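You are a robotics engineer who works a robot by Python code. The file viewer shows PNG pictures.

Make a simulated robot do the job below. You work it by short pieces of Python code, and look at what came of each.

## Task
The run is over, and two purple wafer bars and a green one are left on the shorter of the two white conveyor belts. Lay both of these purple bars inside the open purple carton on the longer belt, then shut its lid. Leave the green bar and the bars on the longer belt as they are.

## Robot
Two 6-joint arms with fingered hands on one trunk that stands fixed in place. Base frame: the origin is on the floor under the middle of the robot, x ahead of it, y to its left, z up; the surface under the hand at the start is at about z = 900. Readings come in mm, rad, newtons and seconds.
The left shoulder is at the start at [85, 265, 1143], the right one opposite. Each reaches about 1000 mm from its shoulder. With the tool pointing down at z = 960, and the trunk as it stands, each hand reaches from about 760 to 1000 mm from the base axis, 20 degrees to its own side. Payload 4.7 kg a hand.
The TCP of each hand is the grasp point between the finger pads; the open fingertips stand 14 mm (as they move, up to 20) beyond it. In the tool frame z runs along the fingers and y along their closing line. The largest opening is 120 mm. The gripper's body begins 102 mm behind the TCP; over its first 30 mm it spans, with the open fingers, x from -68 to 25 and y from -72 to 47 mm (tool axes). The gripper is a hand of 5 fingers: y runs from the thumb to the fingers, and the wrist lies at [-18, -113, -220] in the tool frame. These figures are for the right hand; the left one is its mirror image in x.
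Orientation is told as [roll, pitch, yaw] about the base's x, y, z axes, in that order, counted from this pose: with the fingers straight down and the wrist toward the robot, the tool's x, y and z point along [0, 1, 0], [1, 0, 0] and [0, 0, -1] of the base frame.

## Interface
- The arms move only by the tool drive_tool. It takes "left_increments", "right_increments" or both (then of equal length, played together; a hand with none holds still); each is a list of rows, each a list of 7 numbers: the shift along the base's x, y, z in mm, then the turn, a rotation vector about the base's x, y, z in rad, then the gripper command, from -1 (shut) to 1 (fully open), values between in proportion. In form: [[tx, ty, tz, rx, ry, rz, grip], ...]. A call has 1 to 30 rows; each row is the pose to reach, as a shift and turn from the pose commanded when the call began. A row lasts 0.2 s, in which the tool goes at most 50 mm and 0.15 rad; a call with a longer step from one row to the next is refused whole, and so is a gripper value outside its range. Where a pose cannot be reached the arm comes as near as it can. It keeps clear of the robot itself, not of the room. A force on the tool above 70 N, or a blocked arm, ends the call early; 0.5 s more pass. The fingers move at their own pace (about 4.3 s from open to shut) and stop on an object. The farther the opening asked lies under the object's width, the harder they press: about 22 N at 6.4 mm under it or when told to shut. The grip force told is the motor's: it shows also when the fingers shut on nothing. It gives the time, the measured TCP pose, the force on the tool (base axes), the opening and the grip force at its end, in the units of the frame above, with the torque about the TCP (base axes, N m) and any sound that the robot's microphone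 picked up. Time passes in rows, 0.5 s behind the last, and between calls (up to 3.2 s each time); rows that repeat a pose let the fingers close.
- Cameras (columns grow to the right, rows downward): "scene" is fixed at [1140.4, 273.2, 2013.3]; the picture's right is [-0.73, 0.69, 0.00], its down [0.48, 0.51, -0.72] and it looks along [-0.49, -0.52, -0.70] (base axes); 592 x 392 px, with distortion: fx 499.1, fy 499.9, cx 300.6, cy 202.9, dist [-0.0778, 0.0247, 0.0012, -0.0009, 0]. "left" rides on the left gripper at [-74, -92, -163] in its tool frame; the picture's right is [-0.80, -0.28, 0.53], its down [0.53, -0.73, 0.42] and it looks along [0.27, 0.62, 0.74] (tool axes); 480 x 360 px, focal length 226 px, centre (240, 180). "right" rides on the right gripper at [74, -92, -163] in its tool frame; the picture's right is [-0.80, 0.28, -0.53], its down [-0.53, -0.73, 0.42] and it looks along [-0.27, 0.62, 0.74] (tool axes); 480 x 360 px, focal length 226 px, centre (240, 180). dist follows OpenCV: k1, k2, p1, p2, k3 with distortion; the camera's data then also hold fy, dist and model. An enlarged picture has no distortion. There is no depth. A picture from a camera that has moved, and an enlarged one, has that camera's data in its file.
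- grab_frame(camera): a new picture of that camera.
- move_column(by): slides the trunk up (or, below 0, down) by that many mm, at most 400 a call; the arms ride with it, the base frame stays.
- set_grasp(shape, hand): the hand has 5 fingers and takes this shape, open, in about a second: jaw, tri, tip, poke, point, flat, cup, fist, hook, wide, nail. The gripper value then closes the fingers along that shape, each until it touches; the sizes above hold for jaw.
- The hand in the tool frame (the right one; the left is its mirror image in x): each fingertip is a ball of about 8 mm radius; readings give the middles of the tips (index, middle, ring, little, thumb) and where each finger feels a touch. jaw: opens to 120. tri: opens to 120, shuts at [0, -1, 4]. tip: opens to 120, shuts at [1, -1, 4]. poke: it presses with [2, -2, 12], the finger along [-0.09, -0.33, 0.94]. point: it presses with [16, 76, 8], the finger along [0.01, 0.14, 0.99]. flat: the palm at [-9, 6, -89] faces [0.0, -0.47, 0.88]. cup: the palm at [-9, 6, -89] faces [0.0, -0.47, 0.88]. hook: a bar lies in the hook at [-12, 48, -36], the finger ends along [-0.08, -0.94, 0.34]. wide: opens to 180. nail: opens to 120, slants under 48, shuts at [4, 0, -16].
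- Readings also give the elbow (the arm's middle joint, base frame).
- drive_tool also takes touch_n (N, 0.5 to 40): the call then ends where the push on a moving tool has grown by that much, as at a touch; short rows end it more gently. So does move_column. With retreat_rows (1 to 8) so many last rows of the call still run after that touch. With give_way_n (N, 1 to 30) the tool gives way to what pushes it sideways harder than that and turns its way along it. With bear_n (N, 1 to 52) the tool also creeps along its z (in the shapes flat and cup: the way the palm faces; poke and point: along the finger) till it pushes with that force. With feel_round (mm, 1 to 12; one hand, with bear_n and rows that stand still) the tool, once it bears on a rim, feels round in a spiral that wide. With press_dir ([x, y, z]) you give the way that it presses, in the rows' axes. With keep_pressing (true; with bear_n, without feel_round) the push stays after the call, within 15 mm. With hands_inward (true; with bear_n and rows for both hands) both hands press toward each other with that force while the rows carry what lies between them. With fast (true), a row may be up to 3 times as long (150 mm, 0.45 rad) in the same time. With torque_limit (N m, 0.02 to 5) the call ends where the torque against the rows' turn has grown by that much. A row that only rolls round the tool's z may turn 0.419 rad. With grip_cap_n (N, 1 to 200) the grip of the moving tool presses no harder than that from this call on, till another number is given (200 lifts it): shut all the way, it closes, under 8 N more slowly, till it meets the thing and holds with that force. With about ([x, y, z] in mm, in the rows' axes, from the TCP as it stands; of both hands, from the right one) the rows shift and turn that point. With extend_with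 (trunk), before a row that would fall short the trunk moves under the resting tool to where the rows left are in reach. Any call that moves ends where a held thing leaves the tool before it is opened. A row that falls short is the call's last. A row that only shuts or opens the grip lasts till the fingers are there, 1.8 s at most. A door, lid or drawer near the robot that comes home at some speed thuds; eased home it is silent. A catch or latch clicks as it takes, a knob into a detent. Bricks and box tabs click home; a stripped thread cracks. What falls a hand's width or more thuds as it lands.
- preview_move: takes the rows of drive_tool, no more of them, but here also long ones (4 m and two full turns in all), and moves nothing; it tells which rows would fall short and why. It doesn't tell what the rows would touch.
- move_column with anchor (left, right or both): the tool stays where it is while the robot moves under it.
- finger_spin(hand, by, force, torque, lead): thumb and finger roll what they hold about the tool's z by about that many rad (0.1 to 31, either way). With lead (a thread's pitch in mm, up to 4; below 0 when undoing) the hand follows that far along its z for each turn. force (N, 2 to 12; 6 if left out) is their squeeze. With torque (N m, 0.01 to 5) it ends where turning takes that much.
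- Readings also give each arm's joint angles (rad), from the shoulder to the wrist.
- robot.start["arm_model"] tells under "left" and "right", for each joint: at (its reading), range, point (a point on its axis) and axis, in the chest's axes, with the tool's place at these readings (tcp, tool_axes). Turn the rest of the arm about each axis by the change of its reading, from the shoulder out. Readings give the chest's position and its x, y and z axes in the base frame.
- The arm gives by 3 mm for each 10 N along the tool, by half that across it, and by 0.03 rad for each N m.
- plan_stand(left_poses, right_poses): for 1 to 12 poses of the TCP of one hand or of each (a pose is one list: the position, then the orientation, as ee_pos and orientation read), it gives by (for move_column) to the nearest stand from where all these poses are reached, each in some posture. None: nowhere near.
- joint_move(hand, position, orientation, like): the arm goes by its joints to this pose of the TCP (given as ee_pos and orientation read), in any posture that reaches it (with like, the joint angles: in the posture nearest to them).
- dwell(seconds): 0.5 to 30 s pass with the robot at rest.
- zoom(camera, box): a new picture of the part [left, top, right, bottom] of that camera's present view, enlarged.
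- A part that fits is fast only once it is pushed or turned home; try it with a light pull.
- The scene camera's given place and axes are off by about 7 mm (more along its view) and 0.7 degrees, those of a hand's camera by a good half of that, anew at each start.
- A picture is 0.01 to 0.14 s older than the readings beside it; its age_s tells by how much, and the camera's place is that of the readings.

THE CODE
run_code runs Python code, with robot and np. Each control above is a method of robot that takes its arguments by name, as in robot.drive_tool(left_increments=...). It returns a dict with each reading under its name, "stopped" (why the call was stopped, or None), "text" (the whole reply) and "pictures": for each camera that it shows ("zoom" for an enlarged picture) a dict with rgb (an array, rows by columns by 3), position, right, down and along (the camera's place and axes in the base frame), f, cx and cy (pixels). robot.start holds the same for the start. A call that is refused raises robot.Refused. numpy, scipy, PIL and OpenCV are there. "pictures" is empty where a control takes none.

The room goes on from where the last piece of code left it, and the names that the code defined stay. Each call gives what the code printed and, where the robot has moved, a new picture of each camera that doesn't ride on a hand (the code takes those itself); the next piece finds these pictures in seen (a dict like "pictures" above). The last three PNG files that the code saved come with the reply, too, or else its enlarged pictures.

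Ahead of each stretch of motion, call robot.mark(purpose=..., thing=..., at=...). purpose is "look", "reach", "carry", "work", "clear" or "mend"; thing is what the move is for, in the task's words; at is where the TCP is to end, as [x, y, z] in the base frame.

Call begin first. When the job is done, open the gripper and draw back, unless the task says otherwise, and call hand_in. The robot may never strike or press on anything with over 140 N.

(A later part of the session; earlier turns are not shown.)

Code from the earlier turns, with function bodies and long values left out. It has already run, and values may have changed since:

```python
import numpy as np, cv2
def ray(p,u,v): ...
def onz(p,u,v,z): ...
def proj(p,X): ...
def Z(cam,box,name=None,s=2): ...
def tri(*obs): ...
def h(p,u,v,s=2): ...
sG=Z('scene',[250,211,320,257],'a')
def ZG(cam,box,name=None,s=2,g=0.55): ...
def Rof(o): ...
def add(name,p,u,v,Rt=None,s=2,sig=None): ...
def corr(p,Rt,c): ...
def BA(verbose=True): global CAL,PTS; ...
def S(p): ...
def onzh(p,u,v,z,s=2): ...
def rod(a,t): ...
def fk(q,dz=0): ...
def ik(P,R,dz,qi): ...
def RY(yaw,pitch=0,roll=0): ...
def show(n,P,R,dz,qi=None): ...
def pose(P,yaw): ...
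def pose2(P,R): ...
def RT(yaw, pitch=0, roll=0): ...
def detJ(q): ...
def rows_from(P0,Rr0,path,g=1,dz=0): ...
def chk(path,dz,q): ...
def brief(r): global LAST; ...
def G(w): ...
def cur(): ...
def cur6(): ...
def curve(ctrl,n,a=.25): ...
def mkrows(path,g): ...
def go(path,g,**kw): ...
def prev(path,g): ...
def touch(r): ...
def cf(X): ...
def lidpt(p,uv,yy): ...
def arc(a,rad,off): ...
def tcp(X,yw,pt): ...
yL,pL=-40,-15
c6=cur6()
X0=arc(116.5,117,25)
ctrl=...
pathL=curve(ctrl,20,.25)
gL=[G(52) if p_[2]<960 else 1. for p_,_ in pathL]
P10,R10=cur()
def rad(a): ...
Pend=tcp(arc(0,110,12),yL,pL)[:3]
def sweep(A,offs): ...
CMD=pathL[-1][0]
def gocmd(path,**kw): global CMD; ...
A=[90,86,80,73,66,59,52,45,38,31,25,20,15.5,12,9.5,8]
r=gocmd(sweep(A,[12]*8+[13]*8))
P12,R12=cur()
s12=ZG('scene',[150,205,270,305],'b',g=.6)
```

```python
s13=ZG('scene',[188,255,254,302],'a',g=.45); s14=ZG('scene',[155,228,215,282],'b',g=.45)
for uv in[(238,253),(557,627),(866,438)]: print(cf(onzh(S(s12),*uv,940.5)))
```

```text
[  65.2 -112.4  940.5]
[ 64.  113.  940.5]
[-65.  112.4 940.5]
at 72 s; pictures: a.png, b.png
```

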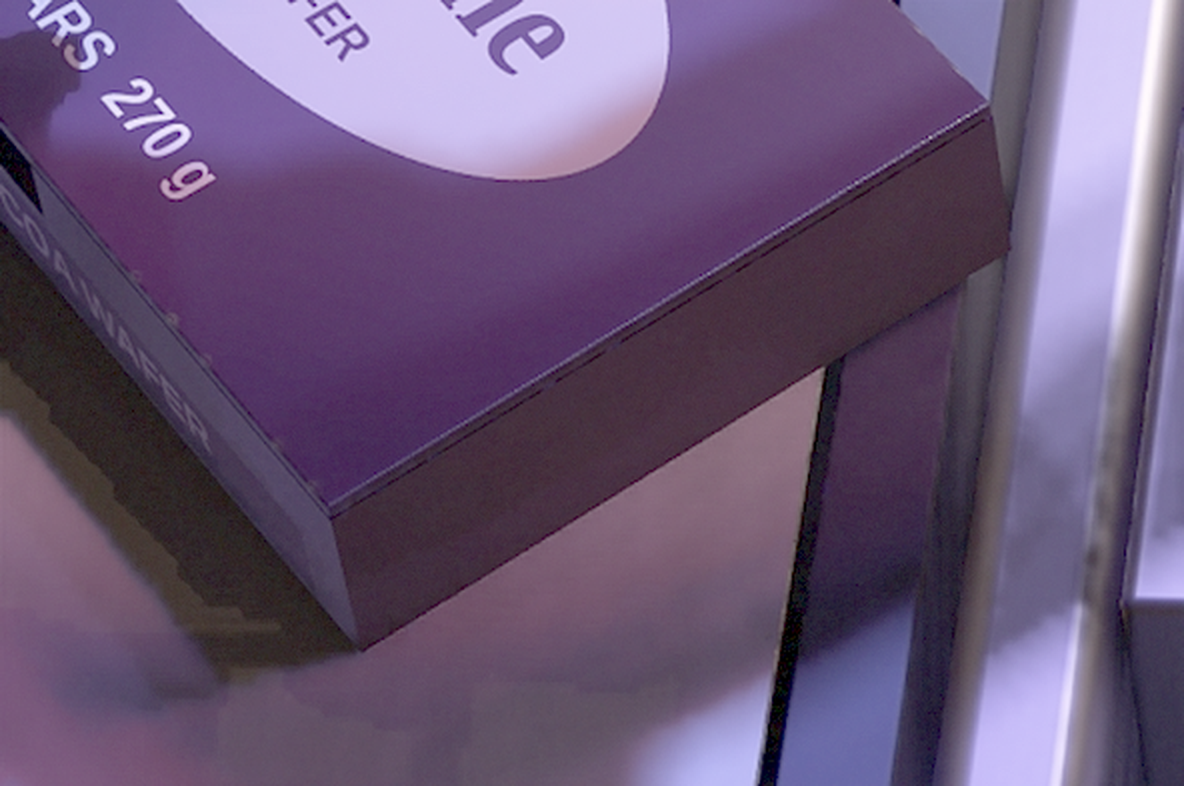

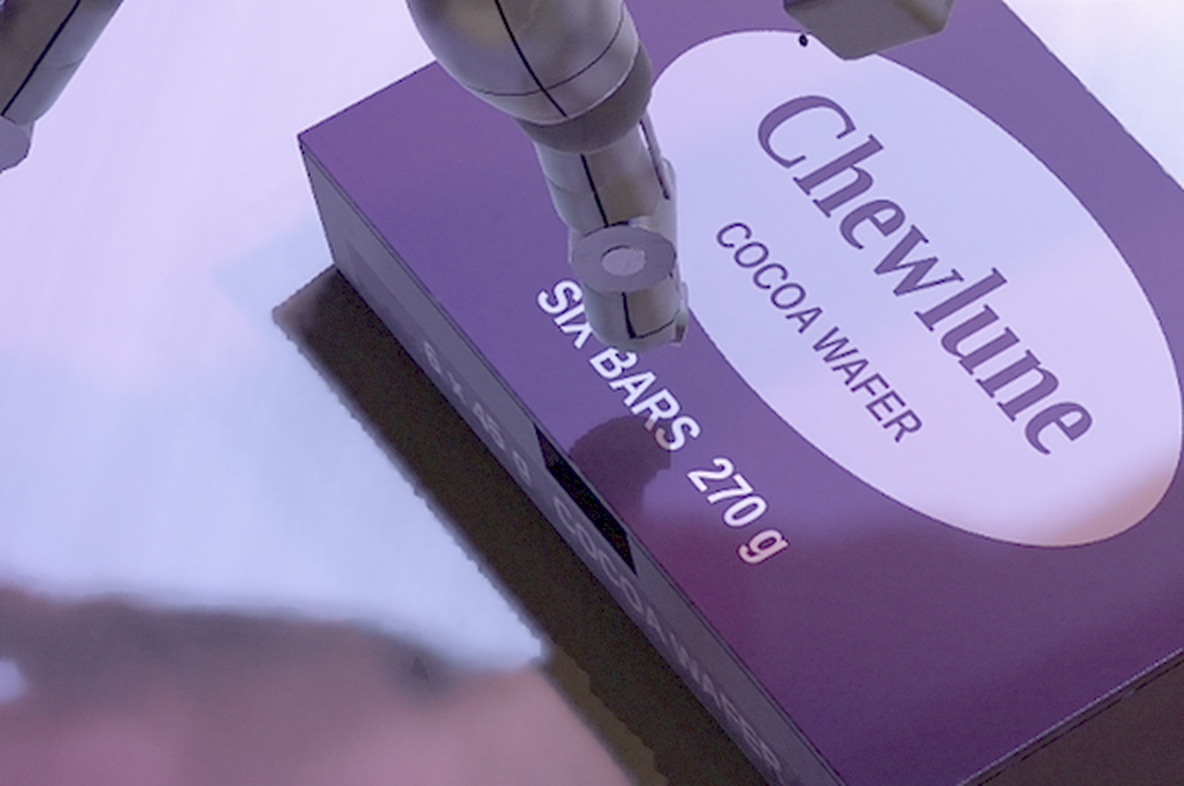

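```python
c6=cur6(); E=[640,-540,1140,-35,-15]
pathE=curve([c6,[c6[0]-25,c6[1]+15,1085,yL,pL],E],11,.35)
t=robot.preview_move(right_increments=mkrows(pathE,1))['text']; print(t)
if 'fall short:' not in t:
    robot.mark(purpose='clear',thing='shut purple carton',at=E[:3])
    r=go(pathE,1); touch(r)
sE=ZG('scene',[130,90,420,310],'a',g=.7); sG2=Z('scene',[250,211,320,257]); 
print(cv2.phaseCorrelate(sG['rgb'][100:300,130:480,0].astype(np.float32),sG2['rgb'][100:300,130:480,0].astype(np.float32)))
```

```text
every row is in reach
right fingertips at the last pose, as now bent (base frame): [[699.0, -571.0, 1151.0], [688.0, -588.0, 1151.0], [676.0, -604.0, 1154.0], [660.0, -614.0, 1176.0], [586.0, -501.0, 1118.0]]
t 76.8 stop None pos [639.1, -537.5, 1136.8] ori [ -0.1 -15.1 -35.1] F [0.0, -0.2, -0.2] w 113.4 gf 0.1 
 q [0.3, 0.773, 0.0, 2.0, 0.176, -1.574, 0.827] chest [5.9, 1.0, 1442.6]
['right_fingertips: [[7.6, 67.7, 4.3], [-13.2, 68.2, 4.4], [-32.6, 67.9, 1.0], [-51.3, 67.1, -21.8], [-0.1, -68.4, 2.0]]']
((-0.017590079828181615, 0.007268184637879926), 0.9612191077338325)
at 79 s; pictures: scene, a.png
```

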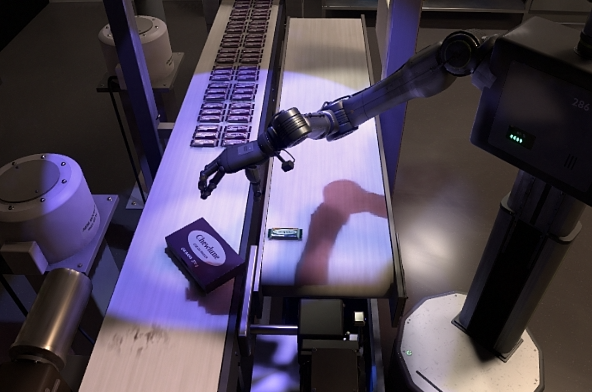

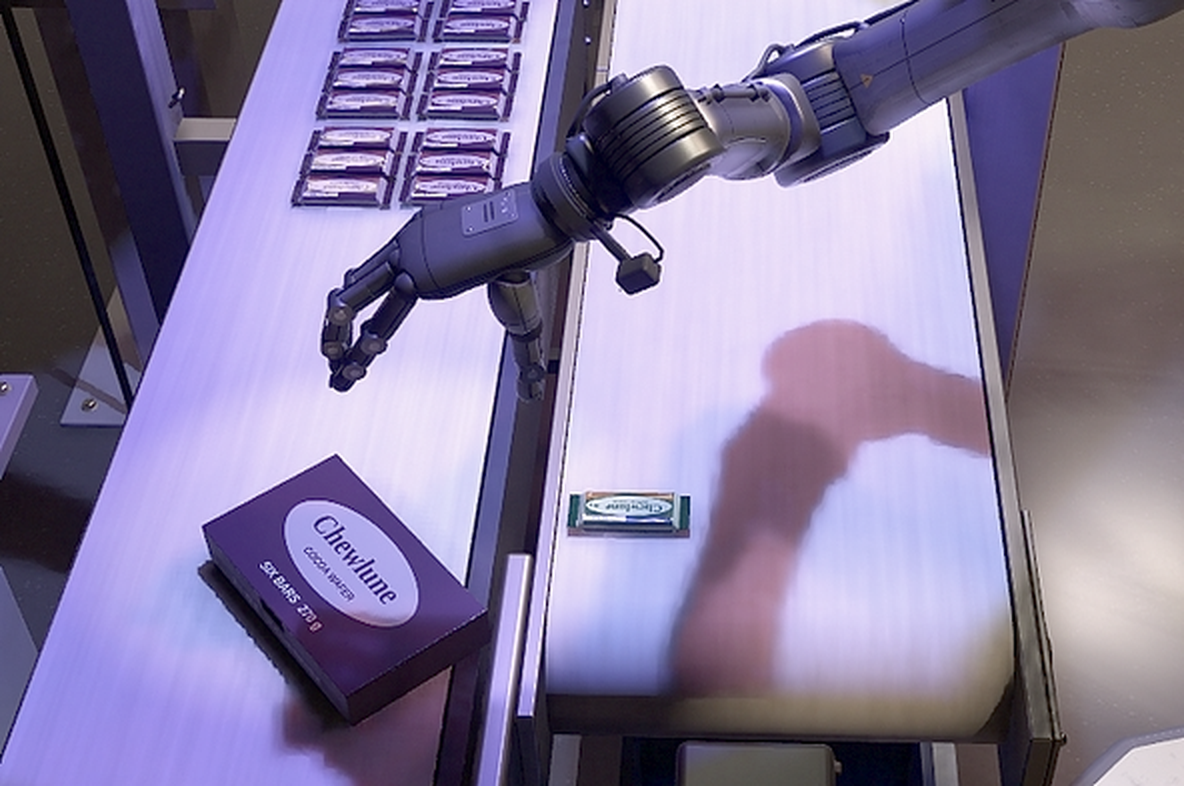

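Request:
hand_in()

```text
Handed in.
```

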